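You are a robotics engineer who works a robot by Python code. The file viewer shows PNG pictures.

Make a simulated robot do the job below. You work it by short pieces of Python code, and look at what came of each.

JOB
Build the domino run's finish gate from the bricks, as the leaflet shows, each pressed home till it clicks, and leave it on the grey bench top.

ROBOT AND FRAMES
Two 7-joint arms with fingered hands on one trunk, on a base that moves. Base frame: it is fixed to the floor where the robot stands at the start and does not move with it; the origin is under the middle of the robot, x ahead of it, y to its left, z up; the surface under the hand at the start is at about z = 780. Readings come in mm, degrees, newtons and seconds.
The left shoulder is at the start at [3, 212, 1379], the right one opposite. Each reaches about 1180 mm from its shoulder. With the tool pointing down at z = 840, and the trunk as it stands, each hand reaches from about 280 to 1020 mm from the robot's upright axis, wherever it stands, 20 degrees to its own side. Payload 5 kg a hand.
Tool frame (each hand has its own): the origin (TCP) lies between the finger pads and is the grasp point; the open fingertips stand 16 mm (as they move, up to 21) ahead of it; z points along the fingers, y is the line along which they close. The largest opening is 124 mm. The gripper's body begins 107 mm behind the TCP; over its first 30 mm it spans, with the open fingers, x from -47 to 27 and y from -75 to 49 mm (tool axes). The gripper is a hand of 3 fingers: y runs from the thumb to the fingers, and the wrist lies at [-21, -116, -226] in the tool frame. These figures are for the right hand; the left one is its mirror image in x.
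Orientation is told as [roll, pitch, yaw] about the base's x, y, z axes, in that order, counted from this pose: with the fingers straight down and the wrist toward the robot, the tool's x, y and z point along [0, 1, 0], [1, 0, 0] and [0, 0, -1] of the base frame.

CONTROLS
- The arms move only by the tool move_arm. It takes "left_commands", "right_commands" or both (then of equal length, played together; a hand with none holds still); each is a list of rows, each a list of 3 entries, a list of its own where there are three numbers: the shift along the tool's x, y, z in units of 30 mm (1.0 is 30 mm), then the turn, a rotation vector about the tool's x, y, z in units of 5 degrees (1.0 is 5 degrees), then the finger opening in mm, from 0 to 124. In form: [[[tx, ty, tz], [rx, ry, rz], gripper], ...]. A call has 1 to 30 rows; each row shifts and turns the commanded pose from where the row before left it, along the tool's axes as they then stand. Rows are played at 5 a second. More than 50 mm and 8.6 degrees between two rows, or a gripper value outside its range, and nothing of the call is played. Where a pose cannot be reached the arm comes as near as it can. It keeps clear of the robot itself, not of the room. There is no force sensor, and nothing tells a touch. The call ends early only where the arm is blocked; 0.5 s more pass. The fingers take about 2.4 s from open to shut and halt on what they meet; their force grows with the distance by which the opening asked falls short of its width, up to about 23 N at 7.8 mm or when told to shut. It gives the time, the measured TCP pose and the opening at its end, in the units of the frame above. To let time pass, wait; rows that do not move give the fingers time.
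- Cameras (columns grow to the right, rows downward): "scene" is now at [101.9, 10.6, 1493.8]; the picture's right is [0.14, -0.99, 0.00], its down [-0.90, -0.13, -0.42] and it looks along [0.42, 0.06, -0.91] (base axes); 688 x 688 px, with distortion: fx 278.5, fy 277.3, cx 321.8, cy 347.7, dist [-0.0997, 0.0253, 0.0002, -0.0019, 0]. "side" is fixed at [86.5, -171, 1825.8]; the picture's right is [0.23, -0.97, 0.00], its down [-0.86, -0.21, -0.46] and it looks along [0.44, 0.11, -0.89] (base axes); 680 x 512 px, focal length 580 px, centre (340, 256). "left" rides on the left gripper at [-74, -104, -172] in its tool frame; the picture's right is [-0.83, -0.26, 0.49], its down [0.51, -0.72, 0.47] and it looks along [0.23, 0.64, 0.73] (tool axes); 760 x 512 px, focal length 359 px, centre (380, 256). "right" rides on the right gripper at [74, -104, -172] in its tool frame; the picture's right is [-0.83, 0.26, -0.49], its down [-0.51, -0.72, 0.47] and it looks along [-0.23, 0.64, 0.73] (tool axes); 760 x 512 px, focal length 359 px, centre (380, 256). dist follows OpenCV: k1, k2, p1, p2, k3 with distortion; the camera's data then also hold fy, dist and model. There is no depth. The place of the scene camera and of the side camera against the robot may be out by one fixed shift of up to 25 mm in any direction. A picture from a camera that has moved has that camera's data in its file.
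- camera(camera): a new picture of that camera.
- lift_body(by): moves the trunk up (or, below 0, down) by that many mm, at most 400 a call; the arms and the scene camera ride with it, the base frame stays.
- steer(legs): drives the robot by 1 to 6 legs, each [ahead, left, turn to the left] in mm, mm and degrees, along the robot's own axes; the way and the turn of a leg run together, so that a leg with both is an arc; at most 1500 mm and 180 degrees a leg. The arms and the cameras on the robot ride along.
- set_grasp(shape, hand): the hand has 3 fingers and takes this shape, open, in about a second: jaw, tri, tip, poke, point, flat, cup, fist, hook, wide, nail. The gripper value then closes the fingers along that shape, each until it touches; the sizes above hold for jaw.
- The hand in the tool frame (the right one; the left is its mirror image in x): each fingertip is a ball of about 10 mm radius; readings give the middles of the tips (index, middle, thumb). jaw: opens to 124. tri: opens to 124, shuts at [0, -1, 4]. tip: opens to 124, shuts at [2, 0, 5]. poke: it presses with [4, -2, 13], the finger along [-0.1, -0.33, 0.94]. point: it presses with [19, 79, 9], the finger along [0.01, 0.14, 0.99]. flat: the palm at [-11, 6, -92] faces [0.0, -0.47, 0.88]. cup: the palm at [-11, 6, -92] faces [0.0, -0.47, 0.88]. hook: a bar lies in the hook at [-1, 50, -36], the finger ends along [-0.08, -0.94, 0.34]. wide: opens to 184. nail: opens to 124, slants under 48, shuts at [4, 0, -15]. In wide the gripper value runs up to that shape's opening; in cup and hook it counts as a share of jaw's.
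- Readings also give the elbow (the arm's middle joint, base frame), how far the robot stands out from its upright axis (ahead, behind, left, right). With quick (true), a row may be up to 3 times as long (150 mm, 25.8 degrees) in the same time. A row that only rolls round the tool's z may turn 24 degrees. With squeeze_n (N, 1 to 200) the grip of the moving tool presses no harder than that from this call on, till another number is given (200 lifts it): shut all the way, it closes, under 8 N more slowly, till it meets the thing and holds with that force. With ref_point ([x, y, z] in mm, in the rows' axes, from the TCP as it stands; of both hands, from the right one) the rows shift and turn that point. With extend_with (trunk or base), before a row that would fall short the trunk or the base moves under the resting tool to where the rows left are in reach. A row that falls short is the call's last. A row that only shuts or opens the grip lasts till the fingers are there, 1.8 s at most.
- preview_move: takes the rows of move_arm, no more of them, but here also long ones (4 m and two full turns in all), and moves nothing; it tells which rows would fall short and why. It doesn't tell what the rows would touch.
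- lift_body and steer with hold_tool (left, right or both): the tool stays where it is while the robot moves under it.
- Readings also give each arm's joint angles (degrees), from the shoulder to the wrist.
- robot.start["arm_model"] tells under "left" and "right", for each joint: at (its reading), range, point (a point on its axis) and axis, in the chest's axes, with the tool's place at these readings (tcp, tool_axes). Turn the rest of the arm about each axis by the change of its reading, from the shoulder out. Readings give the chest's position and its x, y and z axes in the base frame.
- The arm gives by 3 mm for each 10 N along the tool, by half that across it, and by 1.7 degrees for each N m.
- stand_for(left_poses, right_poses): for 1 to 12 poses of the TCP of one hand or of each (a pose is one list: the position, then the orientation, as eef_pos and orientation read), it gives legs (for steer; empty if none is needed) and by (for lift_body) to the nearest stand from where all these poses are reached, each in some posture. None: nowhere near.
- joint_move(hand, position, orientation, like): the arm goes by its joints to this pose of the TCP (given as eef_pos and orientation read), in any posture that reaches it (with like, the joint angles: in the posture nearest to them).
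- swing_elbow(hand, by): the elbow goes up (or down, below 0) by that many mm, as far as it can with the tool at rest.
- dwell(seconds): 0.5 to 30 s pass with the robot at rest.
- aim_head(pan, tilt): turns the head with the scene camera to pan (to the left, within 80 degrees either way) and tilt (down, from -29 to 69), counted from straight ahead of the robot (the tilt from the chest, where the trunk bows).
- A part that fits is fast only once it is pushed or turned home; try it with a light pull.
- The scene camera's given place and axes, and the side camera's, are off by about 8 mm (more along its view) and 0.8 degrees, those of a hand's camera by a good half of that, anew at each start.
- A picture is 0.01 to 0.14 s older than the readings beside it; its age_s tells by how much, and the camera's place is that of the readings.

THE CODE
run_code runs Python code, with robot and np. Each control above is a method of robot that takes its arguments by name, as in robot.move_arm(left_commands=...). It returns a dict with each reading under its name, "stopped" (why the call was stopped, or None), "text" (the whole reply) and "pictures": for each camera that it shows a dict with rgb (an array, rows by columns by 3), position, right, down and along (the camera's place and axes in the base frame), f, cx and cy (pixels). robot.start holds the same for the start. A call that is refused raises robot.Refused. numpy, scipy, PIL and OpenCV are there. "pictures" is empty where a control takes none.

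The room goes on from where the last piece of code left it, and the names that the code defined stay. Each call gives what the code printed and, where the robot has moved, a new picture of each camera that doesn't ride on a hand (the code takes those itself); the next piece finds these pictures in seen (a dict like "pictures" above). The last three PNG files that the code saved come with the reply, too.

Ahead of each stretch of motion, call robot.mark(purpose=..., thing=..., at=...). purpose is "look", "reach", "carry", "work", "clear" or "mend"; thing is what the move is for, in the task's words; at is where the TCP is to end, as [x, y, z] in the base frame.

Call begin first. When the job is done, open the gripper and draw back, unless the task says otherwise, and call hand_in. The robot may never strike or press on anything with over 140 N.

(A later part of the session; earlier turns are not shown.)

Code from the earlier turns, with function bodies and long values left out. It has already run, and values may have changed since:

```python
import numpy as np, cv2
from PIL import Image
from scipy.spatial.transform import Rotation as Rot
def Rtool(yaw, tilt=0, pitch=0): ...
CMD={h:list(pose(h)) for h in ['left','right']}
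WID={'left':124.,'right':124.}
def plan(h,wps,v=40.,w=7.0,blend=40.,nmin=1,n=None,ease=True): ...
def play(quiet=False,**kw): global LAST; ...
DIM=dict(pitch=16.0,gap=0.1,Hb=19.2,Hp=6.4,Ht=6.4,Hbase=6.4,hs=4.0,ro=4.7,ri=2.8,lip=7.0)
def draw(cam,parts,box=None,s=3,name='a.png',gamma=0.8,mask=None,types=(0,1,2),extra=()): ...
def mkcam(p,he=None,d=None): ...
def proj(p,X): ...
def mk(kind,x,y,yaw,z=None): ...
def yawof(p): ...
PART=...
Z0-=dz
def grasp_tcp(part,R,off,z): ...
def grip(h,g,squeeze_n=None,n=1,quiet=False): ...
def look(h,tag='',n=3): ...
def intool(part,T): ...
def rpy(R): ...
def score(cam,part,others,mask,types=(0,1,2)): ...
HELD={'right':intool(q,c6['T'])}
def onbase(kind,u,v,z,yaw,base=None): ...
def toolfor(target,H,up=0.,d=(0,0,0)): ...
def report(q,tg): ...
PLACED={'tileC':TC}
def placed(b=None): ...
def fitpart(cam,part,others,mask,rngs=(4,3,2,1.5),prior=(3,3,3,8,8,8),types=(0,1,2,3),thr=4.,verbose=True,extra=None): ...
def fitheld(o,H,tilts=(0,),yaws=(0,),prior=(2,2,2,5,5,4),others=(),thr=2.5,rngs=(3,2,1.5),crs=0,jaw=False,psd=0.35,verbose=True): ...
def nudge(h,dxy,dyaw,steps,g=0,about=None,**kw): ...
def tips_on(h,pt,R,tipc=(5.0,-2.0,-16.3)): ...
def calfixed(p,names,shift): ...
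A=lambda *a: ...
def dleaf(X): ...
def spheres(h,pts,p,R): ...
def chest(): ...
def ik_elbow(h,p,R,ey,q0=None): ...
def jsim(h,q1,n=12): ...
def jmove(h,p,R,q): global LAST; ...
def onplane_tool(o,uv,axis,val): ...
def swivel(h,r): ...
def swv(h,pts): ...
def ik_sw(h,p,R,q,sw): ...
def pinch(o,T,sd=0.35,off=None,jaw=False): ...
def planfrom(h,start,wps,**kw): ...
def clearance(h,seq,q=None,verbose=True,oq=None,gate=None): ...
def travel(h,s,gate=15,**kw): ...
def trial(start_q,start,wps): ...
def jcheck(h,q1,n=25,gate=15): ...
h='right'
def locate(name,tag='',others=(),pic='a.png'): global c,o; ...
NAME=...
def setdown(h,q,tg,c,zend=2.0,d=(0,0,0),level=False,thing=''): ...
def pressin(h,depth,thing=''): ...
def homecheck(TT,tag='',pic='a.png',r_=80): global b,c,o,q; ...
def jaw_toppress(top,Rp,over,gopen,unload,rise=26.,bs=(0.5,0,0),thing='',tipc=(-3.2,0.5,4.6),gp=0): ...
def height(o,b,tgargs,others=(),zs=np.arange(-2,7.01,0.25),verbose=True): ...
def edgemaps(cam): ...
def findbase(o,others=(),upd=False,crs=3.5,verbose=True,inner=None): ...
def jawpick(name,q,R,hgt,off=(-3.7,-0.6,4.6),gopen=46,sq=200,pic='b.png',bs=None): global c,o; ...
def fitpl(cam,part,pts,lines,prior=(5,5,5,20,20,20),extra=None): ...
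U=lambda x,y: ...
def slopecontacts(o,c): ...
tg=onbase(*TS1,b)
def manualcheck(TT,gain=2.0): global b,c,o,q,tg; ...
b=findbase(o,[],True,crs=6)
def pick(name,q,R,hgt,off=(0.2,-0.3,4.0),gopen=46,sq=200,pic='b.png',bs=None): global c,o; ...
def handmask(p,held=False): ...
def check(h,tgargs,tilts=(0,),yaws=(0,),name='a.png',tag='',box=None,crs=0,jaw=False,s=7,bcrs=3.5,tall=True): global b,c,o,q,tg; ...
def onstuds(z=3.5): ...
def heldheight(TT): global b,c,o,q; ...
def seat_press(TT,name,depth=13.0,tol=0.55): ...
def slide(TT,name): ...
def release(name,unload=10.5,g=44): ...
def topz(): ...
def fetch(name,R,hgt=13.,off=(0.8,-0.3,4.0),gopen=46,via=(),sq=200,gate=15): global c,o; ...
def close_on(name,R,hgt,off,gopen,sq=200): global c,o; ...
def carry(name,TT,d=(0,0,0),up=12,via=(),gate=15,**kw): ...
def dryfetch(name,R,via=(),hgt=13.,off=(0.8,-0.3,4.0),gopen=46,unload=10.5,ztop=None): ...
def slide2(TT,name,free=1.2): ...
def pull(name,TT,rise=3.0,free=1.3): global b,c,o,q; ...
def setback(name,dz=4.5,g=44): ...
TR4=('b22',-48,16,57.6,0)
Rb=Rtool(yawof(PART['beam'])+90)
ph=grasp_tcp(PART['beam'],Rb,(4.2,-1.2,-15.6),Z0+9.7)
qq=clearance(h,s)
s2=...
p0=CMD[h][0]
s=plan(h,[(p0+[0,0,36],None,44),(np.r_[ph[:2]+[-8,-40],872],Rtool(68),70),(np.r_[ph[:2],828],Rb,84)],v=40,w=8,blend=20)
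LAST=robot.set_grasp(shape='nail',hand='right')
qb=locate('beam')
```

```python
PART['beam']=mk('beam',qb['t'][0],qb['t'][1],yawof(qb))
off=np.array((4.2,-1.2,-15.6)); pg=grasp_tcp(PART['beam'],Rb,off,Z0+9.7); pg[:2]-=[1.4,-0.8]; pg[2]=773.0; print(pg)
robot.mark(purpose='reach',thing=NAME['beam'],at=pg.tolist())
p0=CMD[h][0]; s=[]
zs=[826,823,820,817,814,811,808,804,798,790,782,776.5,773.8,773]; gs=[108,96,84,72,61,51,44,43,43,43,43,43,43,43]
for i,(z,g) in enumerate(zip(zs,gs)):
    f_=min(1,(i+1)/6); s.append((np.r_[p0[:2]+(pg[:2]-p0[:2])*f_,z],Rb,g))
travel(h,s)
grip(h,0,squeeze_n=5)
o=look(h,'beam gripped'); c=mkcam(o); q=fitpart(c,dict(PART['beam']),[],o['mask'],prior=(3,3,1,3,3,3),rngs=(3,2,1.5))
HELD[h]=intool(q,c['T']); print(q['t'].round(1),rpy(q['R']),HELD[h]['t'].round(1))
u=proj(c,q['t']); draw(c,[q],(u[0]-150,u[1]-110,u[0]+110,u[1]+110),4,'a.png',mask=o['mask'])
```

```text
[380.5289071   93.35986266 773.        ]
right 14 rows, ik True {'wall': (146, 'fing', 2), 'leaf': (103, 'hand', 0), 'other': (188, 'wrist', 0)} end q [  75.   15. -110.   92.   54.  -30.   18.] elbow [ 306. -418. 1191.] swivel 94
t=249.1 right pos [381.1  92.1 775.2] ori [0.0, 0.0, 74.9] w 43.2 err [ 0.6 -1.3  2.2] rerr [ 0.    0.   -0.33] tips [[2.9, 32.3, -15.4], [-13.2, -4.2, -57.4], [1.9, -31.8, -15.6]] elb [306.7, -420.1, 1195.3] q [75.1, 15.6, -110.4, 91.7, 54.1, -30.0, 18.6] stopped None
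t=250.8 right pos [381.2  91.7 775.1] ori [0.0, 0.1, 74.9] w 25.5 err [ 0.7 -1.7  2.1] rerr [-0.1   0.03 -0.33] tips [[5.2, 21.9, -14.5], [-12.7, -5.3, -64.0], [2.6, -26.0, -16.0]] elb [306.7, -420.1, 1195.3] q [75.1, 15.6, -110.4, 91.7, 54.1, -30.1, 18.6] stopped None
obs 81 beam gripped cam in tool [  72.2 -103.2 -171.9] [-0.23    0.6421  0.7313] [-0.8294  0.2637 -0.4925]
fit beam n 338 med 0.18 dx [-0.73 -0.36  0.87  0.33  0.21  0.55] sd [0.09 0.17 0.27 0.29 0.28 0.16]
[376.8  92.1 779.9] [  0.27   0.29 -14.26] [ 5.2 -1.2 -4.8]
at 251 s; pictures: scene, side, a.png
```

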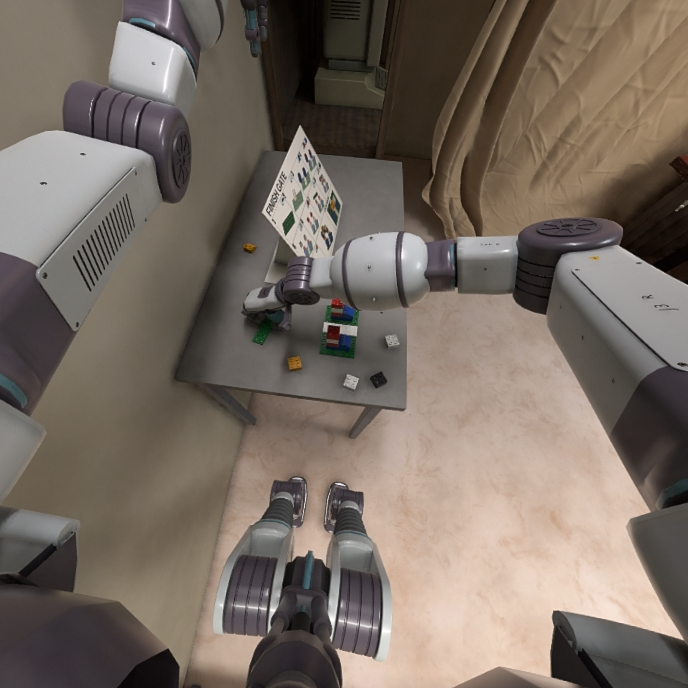

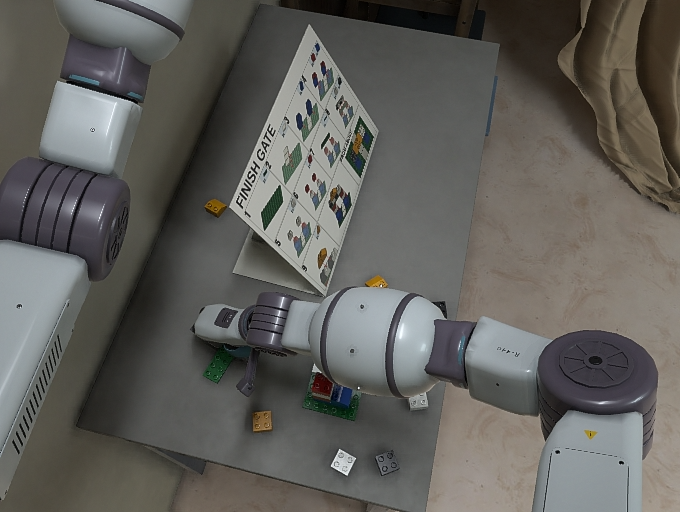

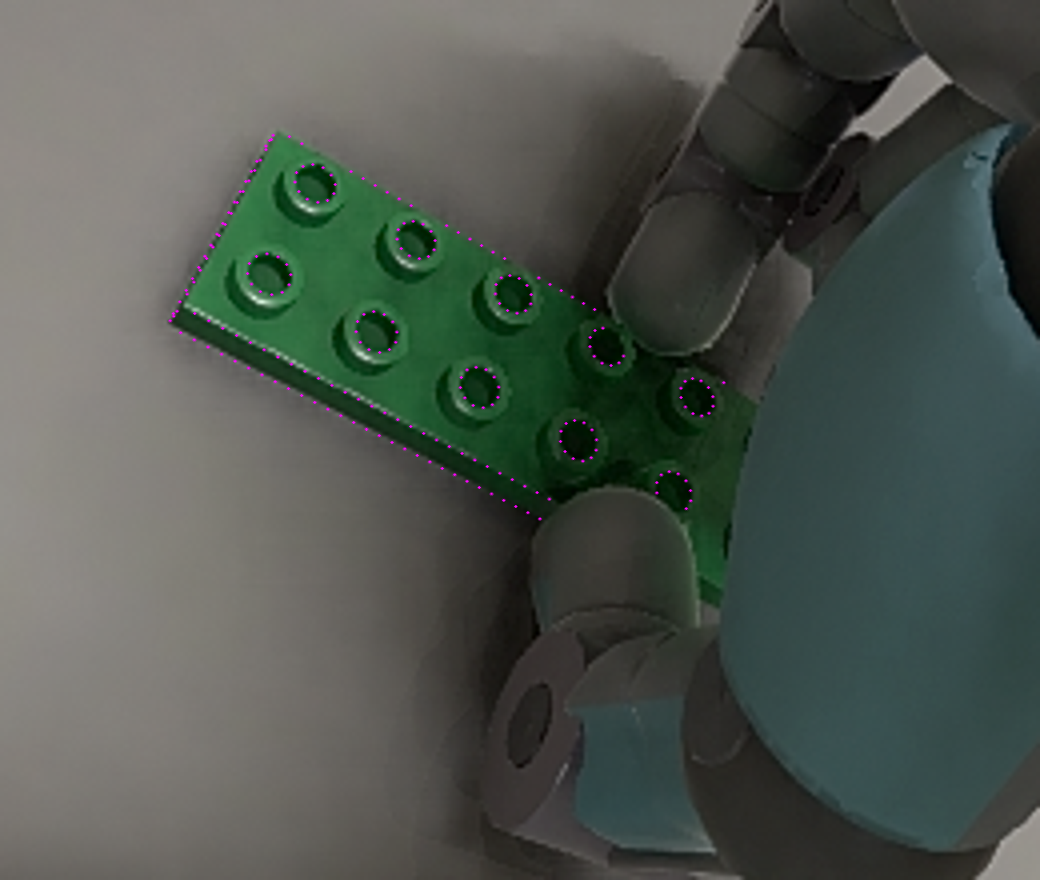

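```python
TBM=('beam',0,16,76.8,0)
pc,Rc=toolfor(onbase(*TBM),HELD[h],up=12); robot.mark(purpose='carry',thing=NAME['beam'],at=pc.tolist())
p0=CMD[h][0]; play(right=[(p0+[0,0,z],Rb,0) for z in (4,11,19,27,35)])
o=look(h,'beam lifted',n=4); Hn,q,c=fitheld(o,HELD[h],tilts=(-10,-5,0,5,10),yaws=(-4,0,4),crs=5,psd=3.0)
print(q['t'].round(1),rpy(q['R']),Hn['t'].round(1))
u=proj(c,q['t']); draw(c,[q],(u[0]-150,u[1]-110,u[0]+110,u[1]+110),4,'a.png',mask=o['mask'])
```

```text
t=252.4 right pos [381.9  92.9 810. ] ori [-0.1, 0.1, 74.9] w 24.1 err [ 1.4 -0.5  2. ] rerr [-0.12 -0.07 -0.33] tips [[5.3, 20.6, -14.1], [-12.2, -3.5, -68.6], [2.6, -26.0, -16.0]] elb [313.1, -423.5, 1215.2] q [77.6, 16.4, -109.6, 95.1, 55.1, -32.2, 19.8] stopped None
obs 82 beam lifted cam in tool [  72.5 -104.3 -172.7] [-0.2306  0.6408  0.7323] [-0.8294  0.264  -0.4923]
 start (-10, 4) score 1.106 in tool [ 4.4 -1.4 -2.3] rpy [  1.99  -6.45 -14.47] pinch 0.63
 start (-5, 4) score 1.106 in tool [ 4.4 -1.3 -2.2] rpy [  2.01  -6.34 -14.41] pinch 0.69
 start (-5, 0) score 1.106 in tool [ 4.4 -1.4 -2.3] rpy [  1.98  -6.42 -14.46] pinch 0.63
 start (0, 0) score 1.106 in tool [ 4.4 -1.3 -2.1] rpy [  2.03  -6.3  -14.39] pinch 0.72
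fit beam n 323 med 0.19 dx [-0.03 -0.06  0.11 -0.04 -0.02 -0.02] sd [0.11 0.23 0.39 0.3  0.38 0.22]
[377.9  92.3 812.7] [  1.96  -6.48 -14.49] [ 4.4 -1.5 -2.4]
at 252 s; pictures: scene, side, a.png
```

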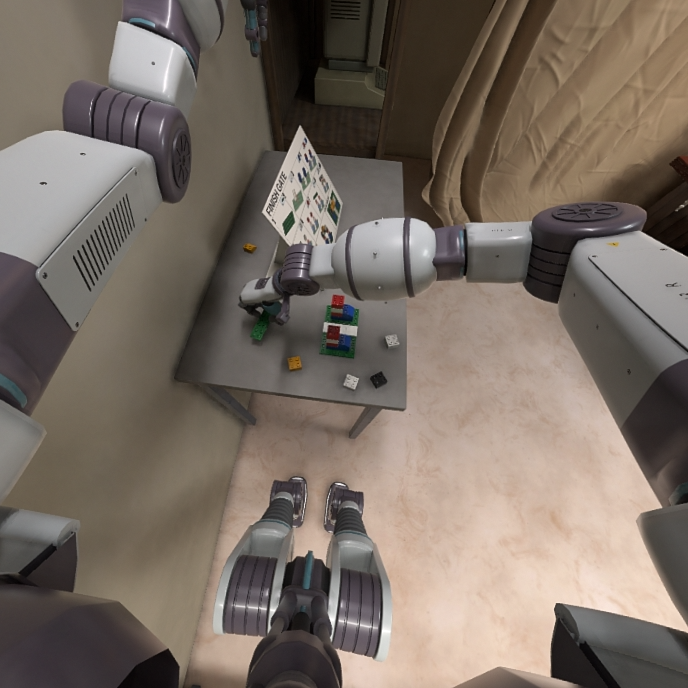

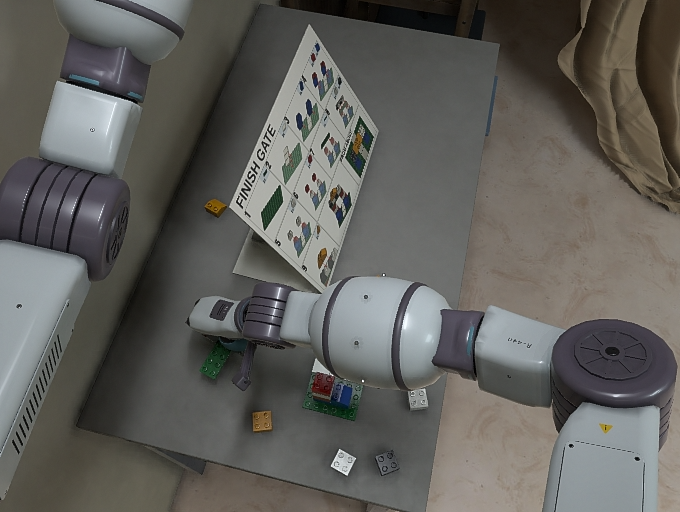

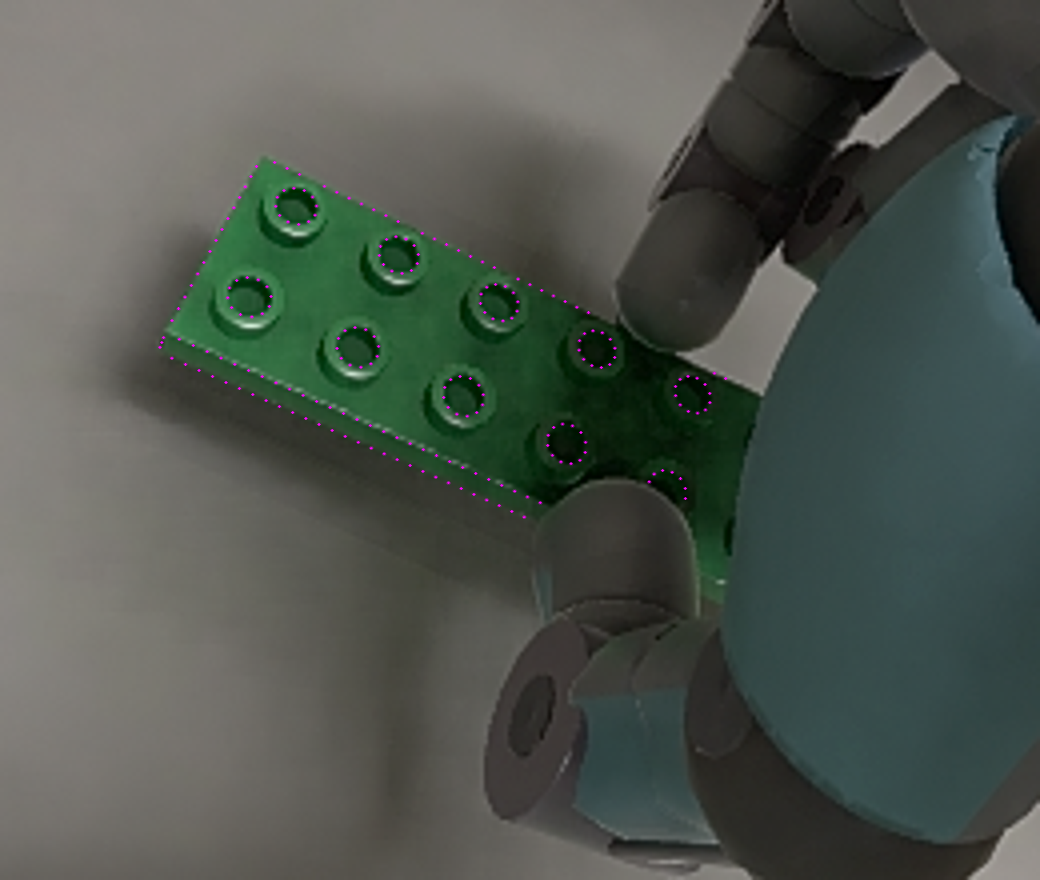

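```python
HELD[h]=Hn
pc,Rc=toolfor(onbase(*TBM),HELD[h],up=15); pc-=[1.2,-0.6,1.5]; print(pc,rpy(Rc@Rtool(0).T))
robot.mark(purpose='carry',thing=NAME['beam'],at=pc.tolist())
p0=CMD[h][0]
s=plan(h,[(p0+[0,-8,40],None,0),(np.r_[pc[0],pc[1]+85,pc[2]+18],Rc,0),(np.r_[pc[:2],pc[2]+16],Rc,0),(pc+[0,0,4],Rc,0)],v=22,w=4,blend=20); s+=[(pc+[0,0,z],Rc,0) for z in (1.5,0)]
travel(h,s)
def checkbeam(tilts=(-6,-3,0,3,6),yaws=(-2,0,2),crs=4,bcrs=4):
    global b,q,c,o,tg
    o=look(h,'beam',n=4)
    Hn,q,c=fitheld(o,HELD[h],tilts=tilts,yaws=yaws,crs=crs,psd=2.0,verbose=False); print('held',Hn['t'].round(1),'score',round(score(c,q,[],o['mask']),2))
    b=findbase(o,[q],True,crs=bcrs); tg=onbase(*TBM,b); report(q,tg); HELD[h]=Hn
    for u_ in (-48,48): print(' end',u_,((q['t']+q['R']@[u_,0,0])-(tg['t']+tg['R']@[u_,0,0])).round(2))
    u=proj(c,q['t']); draw(c,[b,q]+placed(b),(u[0]-150,u[1]-100,u[0]+70,u[1]+130),4.5,'a.png',mask=o['mask'],gamma=0.7)
checkbeam()
```

```text
[387.54037055 -98.74005158 872.79794109] [ 6.32  2.18 88.02]
right 15 rows, ik True {'wall': (148, 'fing', 0), 'leaf': (93, 'hand', 5), 'other': (182, 'wrist', 2)} end q [  87.   36. -112.  103.  100.  -35.  -31.] elbow [ 274. -573. 1295.] swivel 103
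t=255.8 right pos [389.1 -99.4 875.3] ori [6.3, 2.2, 87.7] w 24.1 err [ 1.6 -0.7  2.5] rerr [-0.02 -0.01 -0.32] tips [[5.3, 20.6, -14.1], [-12.2, -3.5, -68.6], [1.9, -25.3, -15.3]] elb [273.3, -575.7, 1293.4] q [86.3, 35.8, -111.3, 102.5, 99.4, -35.4, -30.5] stopped None
obs 83 beam cam in tool [  73.5 -103.6 -170.3] [-0.2313  0.6426  0.7305] [-0.8302  0.261  -0.4925]
held [ 3.6 -1.4 -1.5] score 1.21
assembly n 1229 med 0.23 dx [ 1.35  0.26  1.18 -0.26  0.05  0.53] coarse 0.78 sd [0.05 0.05 0.19 0.08 0.07 0.04]
OFFSET (base axes) [-0.02 -0.46 13.03] turn [ 0.81 -3.77  1.16]
 end -48 [ 0.07 -1.43  9.89]
 end 48 [-0.12  0.52 16.18]
at 256 s; pictures: scene, side, a.png
```

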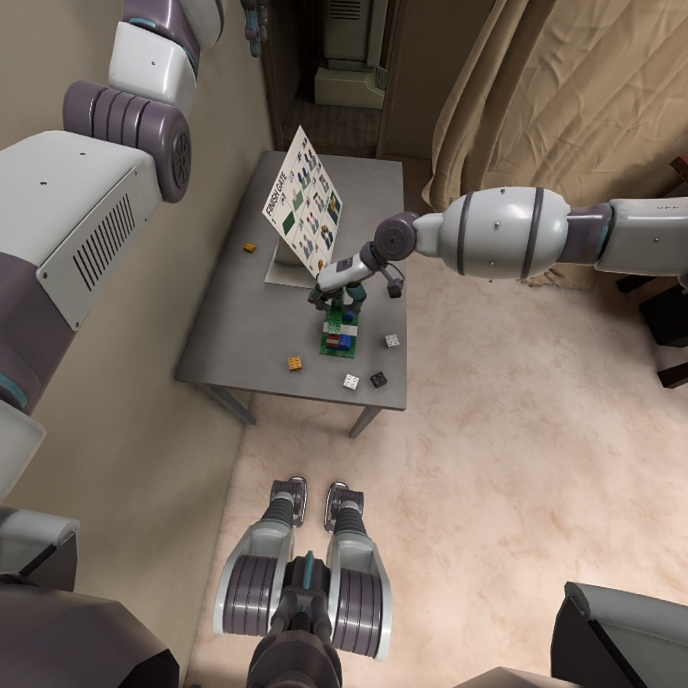

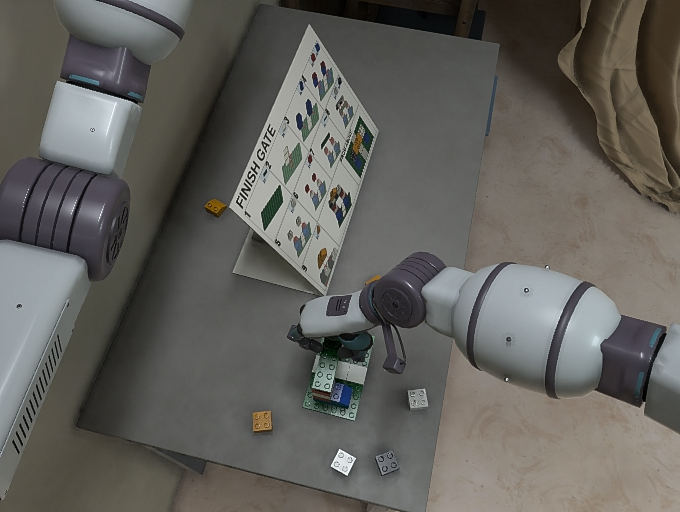

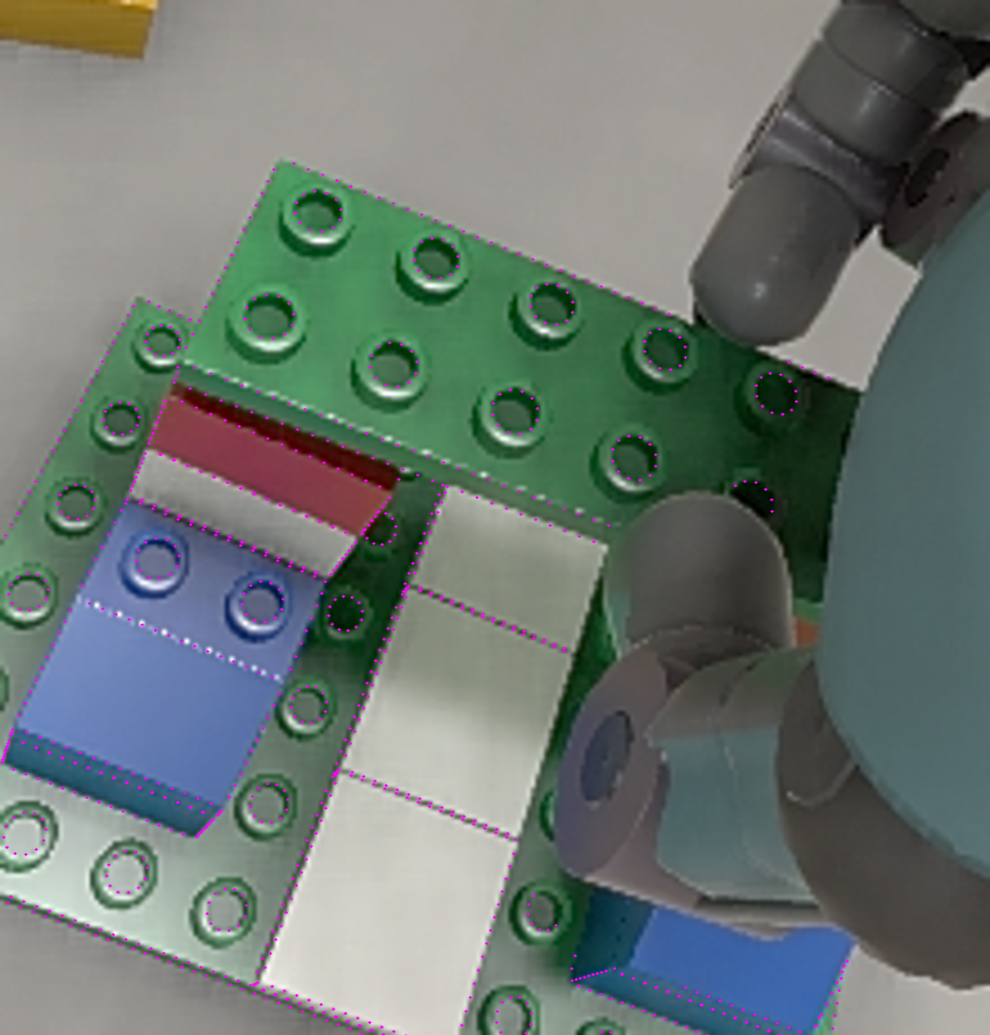

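```python
setdown(h,q,tg,c,2.6,d=(0.3,0,0),level=False,thing=NAME['beam'])
checkbeam(tilts=(-4,0,4))
```

```text
t=257.4 right pos [387.5 -99.2 863.8] ori [6.2, 2.1, 86.7] w 24.1 err [-0.4 -0.8  1.4] rerr [ 0.07 -0.12 -0.12] tips [[5.3, 20.6, -14.1], [-12.2, -3.5, -68.6], [1.9, -25.3, -15.3]] elb [270.7, -575.1, 1284.8] q [85.6, 35.7, -111.6, 102.1, 98.2, -34.4, -29.3] stopped None
obs 84 beam cam in tool [  70.4 -104.9 -172.6] [-0.2292  0.6418  0.7318] [-0.8307  0.263  -0.4908]
held [ 3.8 -1.5 -2. ] score 1.18
assembly n 1198 med 0.22 dx [-0.02 -0.69  0.29 -0.2   0.03  0.14] coarse 0.78 sd [0.05 0.05 0.18 0.08 0.07 0.04]
OFFSET (base axes) [-0.21 -0.23  3.93] turn [ 0.65 -0.24 -0.08]
 end -48 [-0.21 -0.16  3.74]
 end 48 [-0.21 -0.29  4.12]
at 257 s; pictures: scene, side, a.png
```

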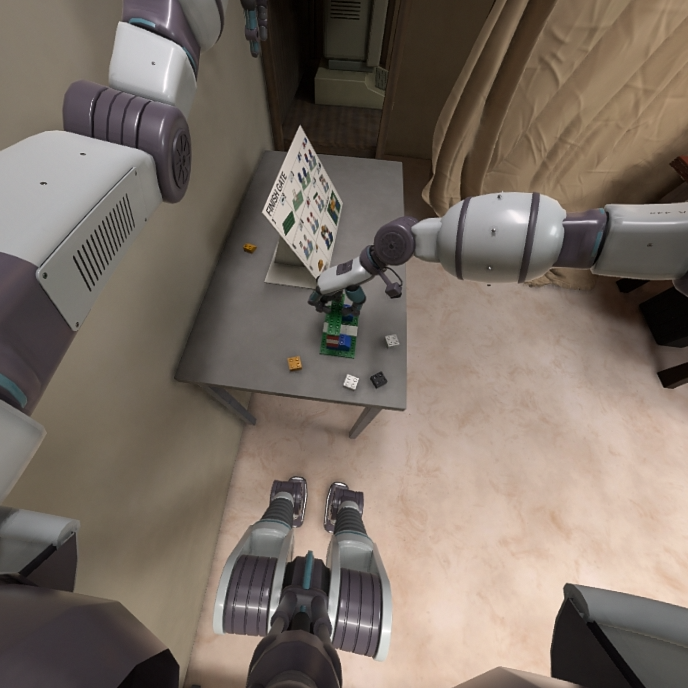

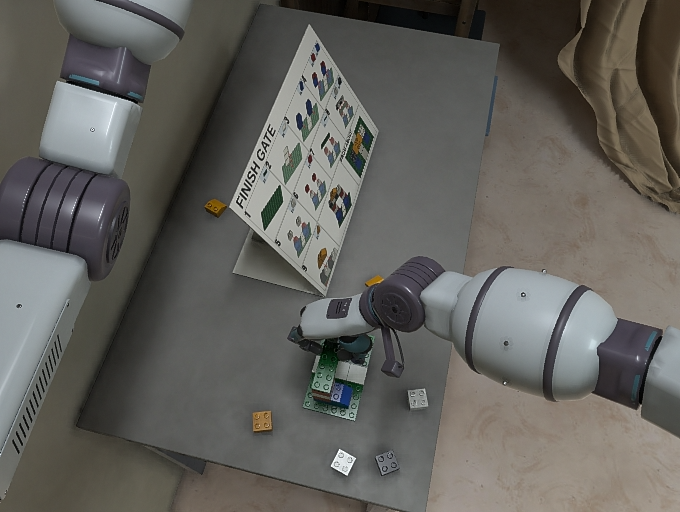

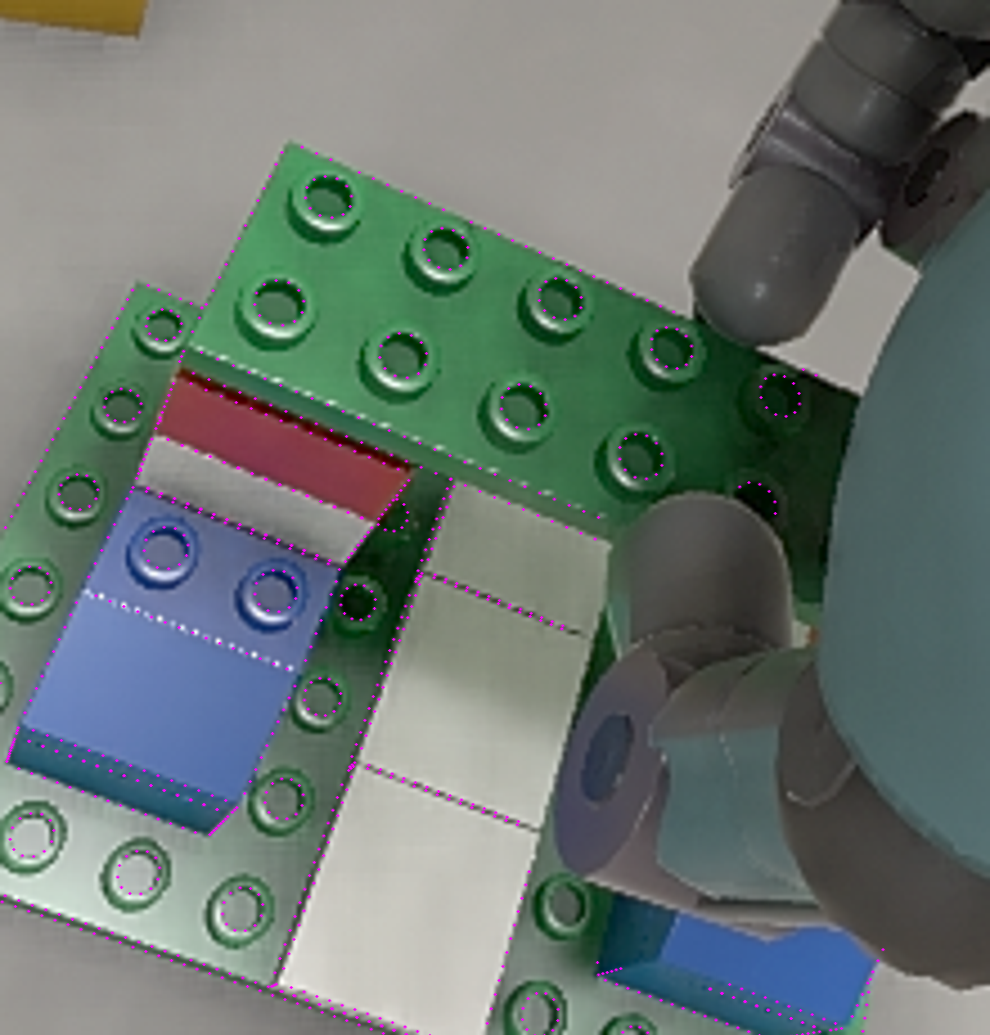

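```python
Rp=Rtool(yawof(PART['base'])+90)
def beamtop(u): 
    t_=onbase('beam',u,16,76.8,0)['t']; return t_+[0,0,6.4+4.22-0.6]
p0,R1=CMD[h]; ph=tips_on(h,beamtop(48),Rp)-np.array([0.3,-0.7,0.8]); print(p0,ph)
robot.mark(purpose='work',thing=NAME['beam']+': press home over the far pillar',at=ph.tolist())
s=[(p0,R1,33),(p0+[0,0,1.5],R1,39),(p0+[0,0,6],R1,40)]
a=p0+[0,0,13]; up=ph+[0,0,3.4+9]; rv=Rot.from_matrix(Rp@R1.T).as_rotvec()
for f_,g in [(0.03,39),(0.25,29),(0.55,18),(0.85,8),(1,0)]: s.append((a+(up-a)*f_+[0,0,2*np.sin(np.pi*f_)],Rot.from_rotvec(rv*f_).as_matrix()@R1,g))
for z in [9,5,1,-3,-7,-10.5,-12]: s.append((ph+[0,0,z],Rp,0))
print(np.array([x[0] for x in s]).round(1))
travel(h,s,squeeze_n=20)
def beamheight(pic='a.png'):
    global o,b,q,c,tg
    o=look(h,'beam pressed',n=4); c=mkcam(o); b=findbase(o,[onbase(*TBM)],True); q=height(o,b,TBM,placed(b)); tg=onbase(*TBM,b)
    for u_ in (-48,48): print(' end',u_,((q['t']+q['R']@[u_,0,0])-(tg['t']+tg['R']@[u_,0,0])).round(2))
    u=proj(c,tg['t']); draw(c,[b,tg]+placed(b),(u[0]-140,u[1]-100,u[0]+100,u[1]+130),4.2,pic,mask=o['mask'],gamma=0.7)
beamheight()
```

```text
[387.88502779 -98.35525657 862.36512456] [438.46693599 -99.02052634 865.13118819]
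[[387.9 -98.4 862.4]
 [387.9 -98.4 863.9]
 [387.9 -98.4 868.4]
 [389.4 -98.4 875.6]
 [400.5 -98.5 877.3]
 [415.7 -98.7 878.5]
 [430.9 -98.9 878.1]
 [438.5 -99.  877.5]
 [438.5 -99.  874.1]
 [438.5 -99.  870.1]
 [438.5 -99.  866.1]
 [438.5 -99.  862.1]
 [438.5 -99.  858.1]
 [438.5 -99.  854.6]
 [438.5 -99.  853.1]]
right 15 rows, ik True {'wall': (334, 'fing', 3), 'leaf': (72, 'fing', 14), 'other': (302, 'hand', 4)} end q [  83.   35. -109.   97.   99.  -33.  -39.] elbow [ 273. -568. 1273.] swivel 101
t=261.8 right pos [441.4 -97.9 866.6] ori [0.0, 0.0, 88.7] w 0.0 err [ 2.9  1.1 13.5] rerr [ 0.   0.  -0.5] tips [[6.6, 5.6, -16.9], [-12.7, -3.9, -57.5], [2.6, -9.8, -17.3]] elb [276.3, -568.1, 1276.6] q [84.4, 35.1, -108.6, 97.4, 99.2, -33.5, -37.7] stopped None
obs 85 beam pressed cam in tool [  72.7 -104.5 -172.4] [-0.2314  0.6402  0.7325] [-0.8315  0.2608 -0.4906]
assembly n 1683 med 0.2 dx [ 0.68  0.44  0.17 -0.32  0.06 -0.06] coarse 0.75 sd [0.03 0.04 0.12 0.07 0.06 0.03]
height over home 2.0 score 0.59 (at 0: 0.49 at 3.25: 0.49 ) n 434 refined [-0.09 -0.04  1.62] [0.49 1.91 0.04]
 end -48 [-0.06 -0.07  3.22]
 end 48 [-0.12 -0.01  0.01]
at 262 s; pictures: scene, side, a.png
```

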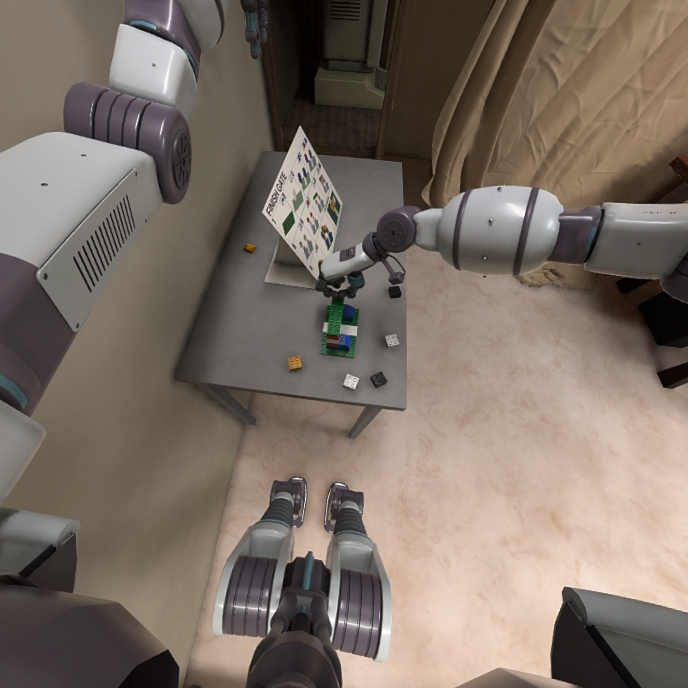

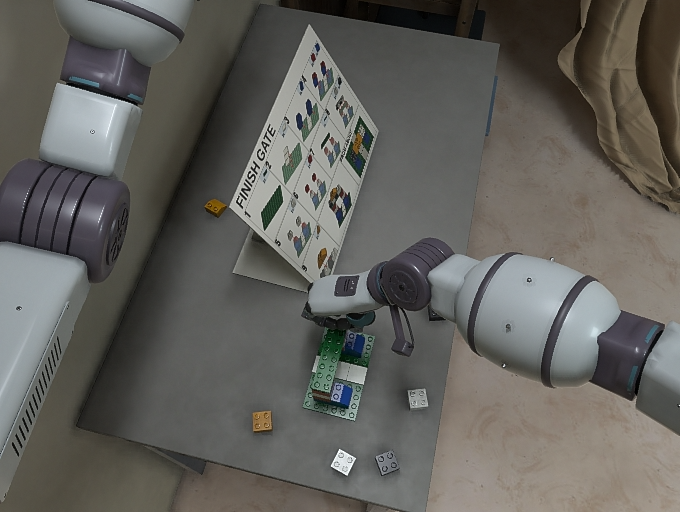

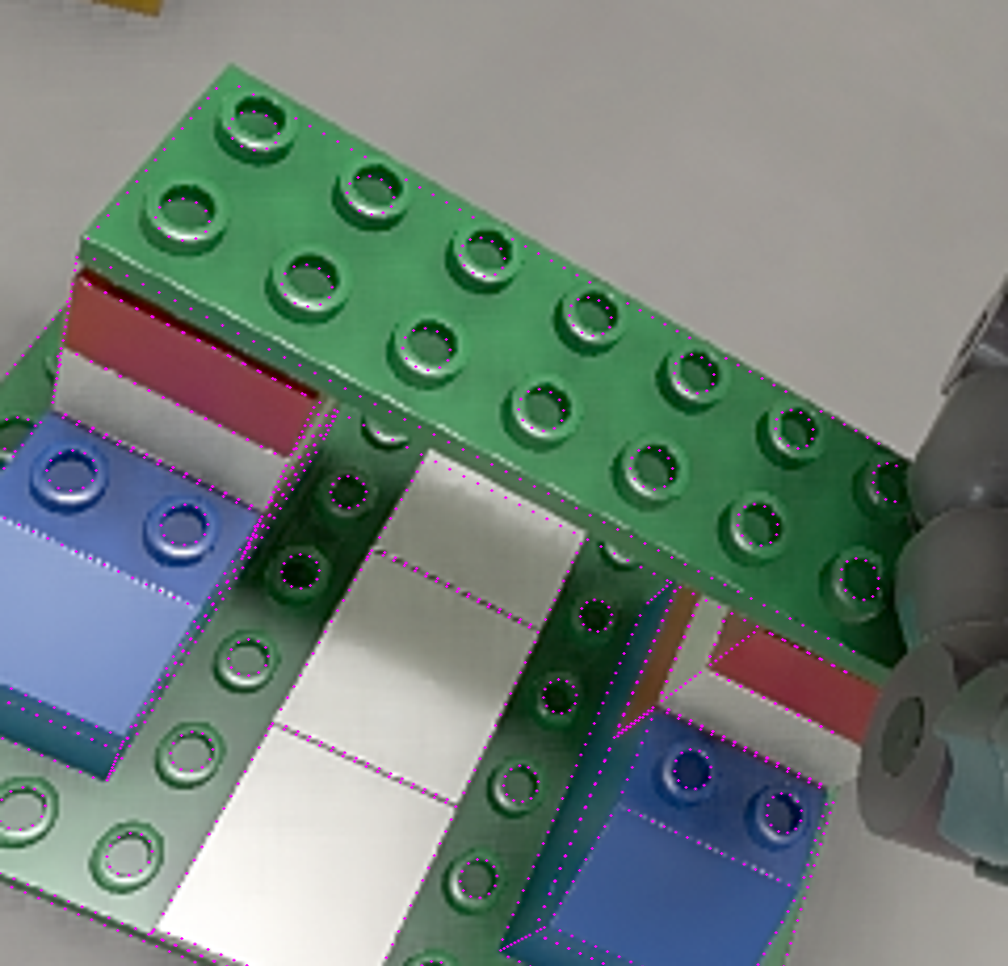

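```python
p0,R1=CMD[h]; Rp=Rtool(yawof(PART['base'])+90); ph2=tips_on(h,beamtop(-47),Rp)-np.array([1.5,0,0.8]); print(ph2)
robot.mark(purpose='work',thing=NAME['beam']+': press home over the near pillar',at=ph2.tolist())
a=p0+[0,0,12+9]; up=ph2+[0,0,3.4+9]
s=[(p0+[0,0,7],R1,0),(p0+[0,0,15],R1,0)]
for f_ in (0.03,0.25,0.55,0.85,1): s.append((a+(up-a)*f_+[0,0,3*np.sin(np.pi*f_)],Rp,0))
for z in [9,5,1,-3,-7,-10.5,-12.5]: s.append((ph2+[0,0,z],Rp,0))
travel(h,s)
beamheight()
```

```text
[342.97684382 -97.9043996  865.13118819]
right 14 rows, ik True {'wall': (335, 'fing', 13), 'leaf': (74, 'fing', 0), 'other': (295, 'hand', 6)} end q [  85.   38. -115.  110.   81.  -28.  -19.] elbow [ 257. -591. 1285.] swivel 104
t=265.0 right pos [342.9 -96.1 866.1] ori [0.1, -0.1, 89.0] w 0.0 err [-0.1  1.8 13.5] rerr [ 0.1   0.1  -0.14] tips [[7.9, 4.2, -16.1], [-12.6, -2.8, -70.7], [2.4, -9.5, -17.9]] elb [259.8, -595.0, 1294.2] q [86.6, 38.3, -115.3, 111.4, 81.6, -28.0, -18.2] stopped None
obs 86 beam pressed cam in tool [  73.  -105.1 -171.9] [-0.2331  0.6406  0.7317] [-0.8314  0.2592 -0.4918]
assembly n 1431 med 0.18 dx [-1.67 -0.24  0.26 -0.31  0.1   0.02] coarse 0.71 sd [0.08 0.05 0.17 0.08 0.06 0.04]
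height over home 0.5 score 0.7 (at 0: 0.67 at 3.25: 0.31 ) n 92 refined [-0.02 -0.03  0.21] [-1.41 -0.26 -0.18]
 end -48 [-0.01  0.12 -0.03]
 end 48 [-0.02 -0.19  0.44]
at 265 s; pictures: scene, side, a.png
```

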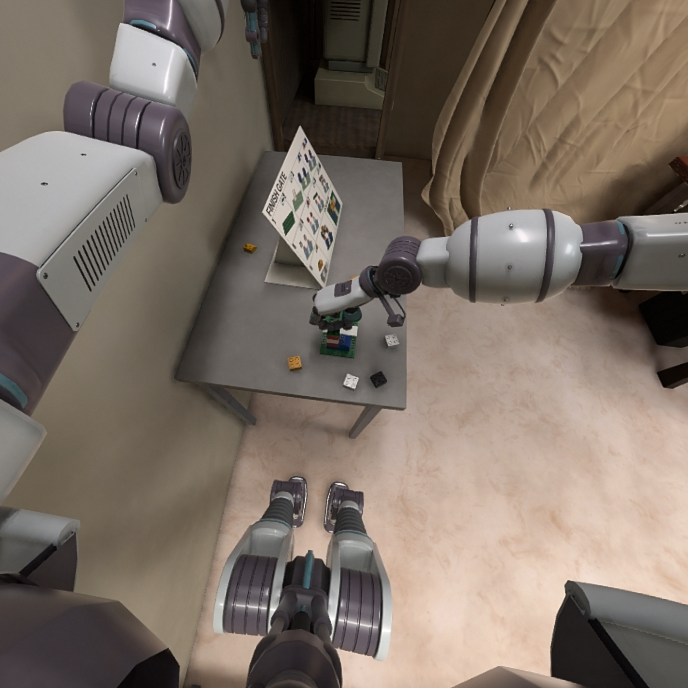

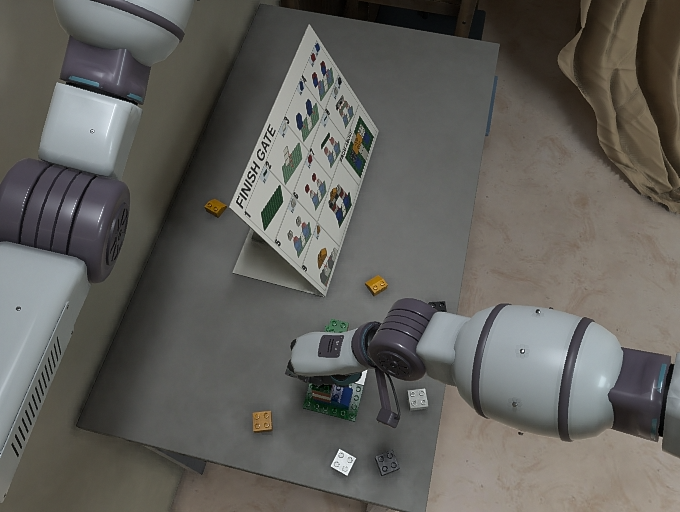

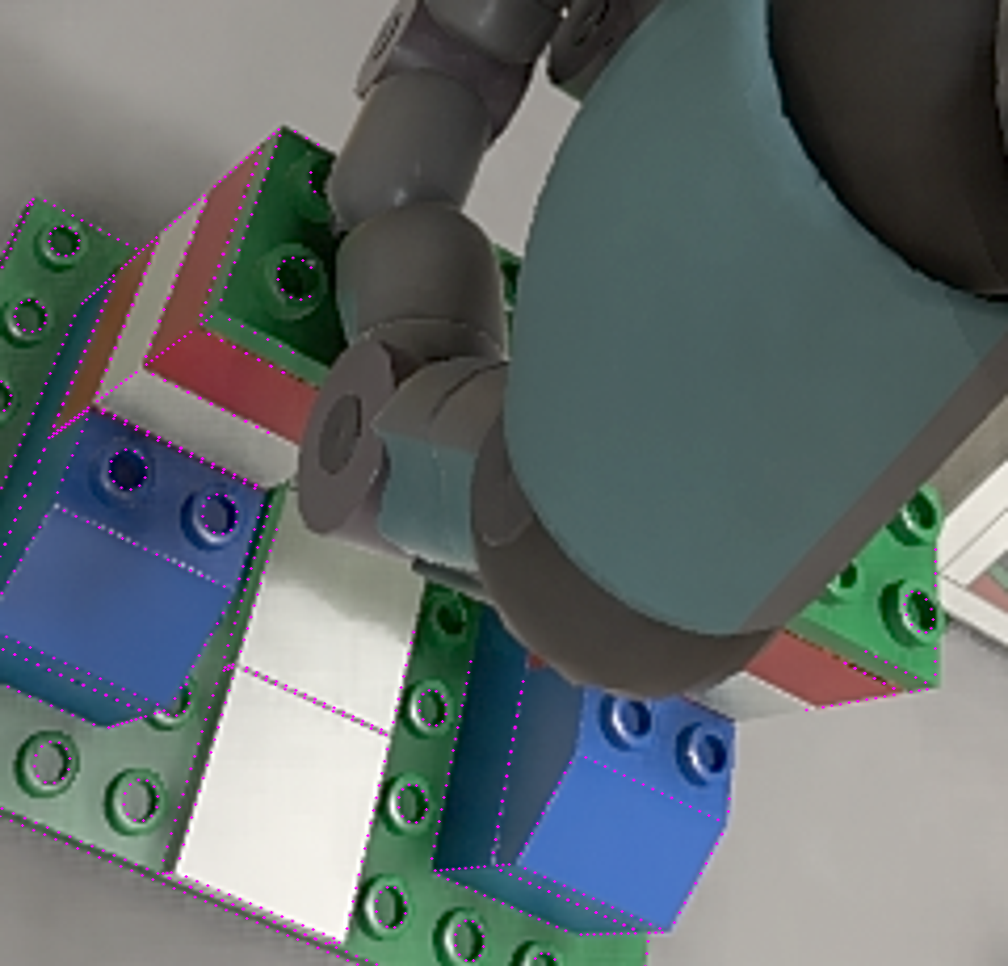

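```python
PLACED['beam']=TBM
Rw=Rtool(yawof(PART['w2'])+90); offt=np.array((0.8,-0.3,4.0)); pg=np.r_[PART['w2']['t'][:2],Z0+13]-Rw@offt-np.array([0.8,0,0.6])
robot.mark(purpose='reach',thing=NAME['w2'],at=pg.tolist())
p0,R1=CMD[h]
s=[(p0+[0,0,8],R1,0),(p0+[0,0,18],R1,0)]
s+=planfrom(h,s[-1],[(p0+[-4,-2,42],None,14),(np.array([272,-135,900.]),Rtool(81),60)],v=30,w=8,blend=20)
travel(h,s,squeeze_n=200)
LAST=robot.set_grasp(shape='tip',hand='right'); WID['right']=124.
o=look(h,'beam free',n=4); c=mkcam(o)
for k_ in ('beam',):
    keep=PLACED.pop(k_); b=findbase(o,[onbase(*TBM)],True); q=height(o,b,TBM,placed(b)); tg=onbase(*TBM,b); PLACED[k_]=keep
for u_ in (-48,48): print(' end',u_,((q['t']+q['R']@[u_,0,0])-(tg['t']+tg['R']@[u_,0,0])).round(2))
Image.fromarray(o['rgb'] if 'rgb' in o else c['rgb']).save('b.png')
u=proj(c,tg['t']); print(u); draw(c,[b]+placed(b),(u[0]-140,u[1]-100,u[0]+100,u[1]+130),4.2,'a.png',mask=o['mask'],gamma=0.7)
```

```text
right 8 rows, ik True {'wall': (335, 'fing', 1), 'leaf': (158, 'fing', 0), 'other': (285, 'hand', 3)} end q [  85.   48. -114.  126.   59.  -33.    6.] elbow [ 205. -656. 1295.] swivel 101
t=267.1 right pos [ 273. -135.  902.] ori [-0.2, 0.3, 80.8] w 33.5 err [1. 0. 2.] rerr [-0.33 -0.15 -0.2 ] tips [[4.4, 28.2, -13.6], [-12.9, -4.5, -56.6], [2.6, -29.6, -15.1]] elb [203.5, -663.2, 1290.6] q [84.1, 48.4, -112.2, 126.7, 58.5, -34.1, 6.7] stopped None
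obs 87 beam free cam in tool [  72.6 -102.4 -172.7] [-0.2315  0.642   0.731 ] [-0.8305  0.2609 -0.4922]
assembly n 613 med 0.17 dx [-0.22 -0.38  0.56 -0.04  0.03  0.03] coarse 0.65 sd [0.21 0.13 0.33 0.11 0.1  0.08]
height over home 0.75 score 0.76 (at 0: 0.7 at 3.25: 0.5 ) n 38 refined [-0.02  0.01  0.89] [-0.11  0.23  0.09]
 end -48 [-0.02 -0.07  1.08]
 end 48 [-0.02  0.08  0.7 ]
[479.14831559 348.83052518]
at 268 s; pictures: scene, side, b.png, a.png
```

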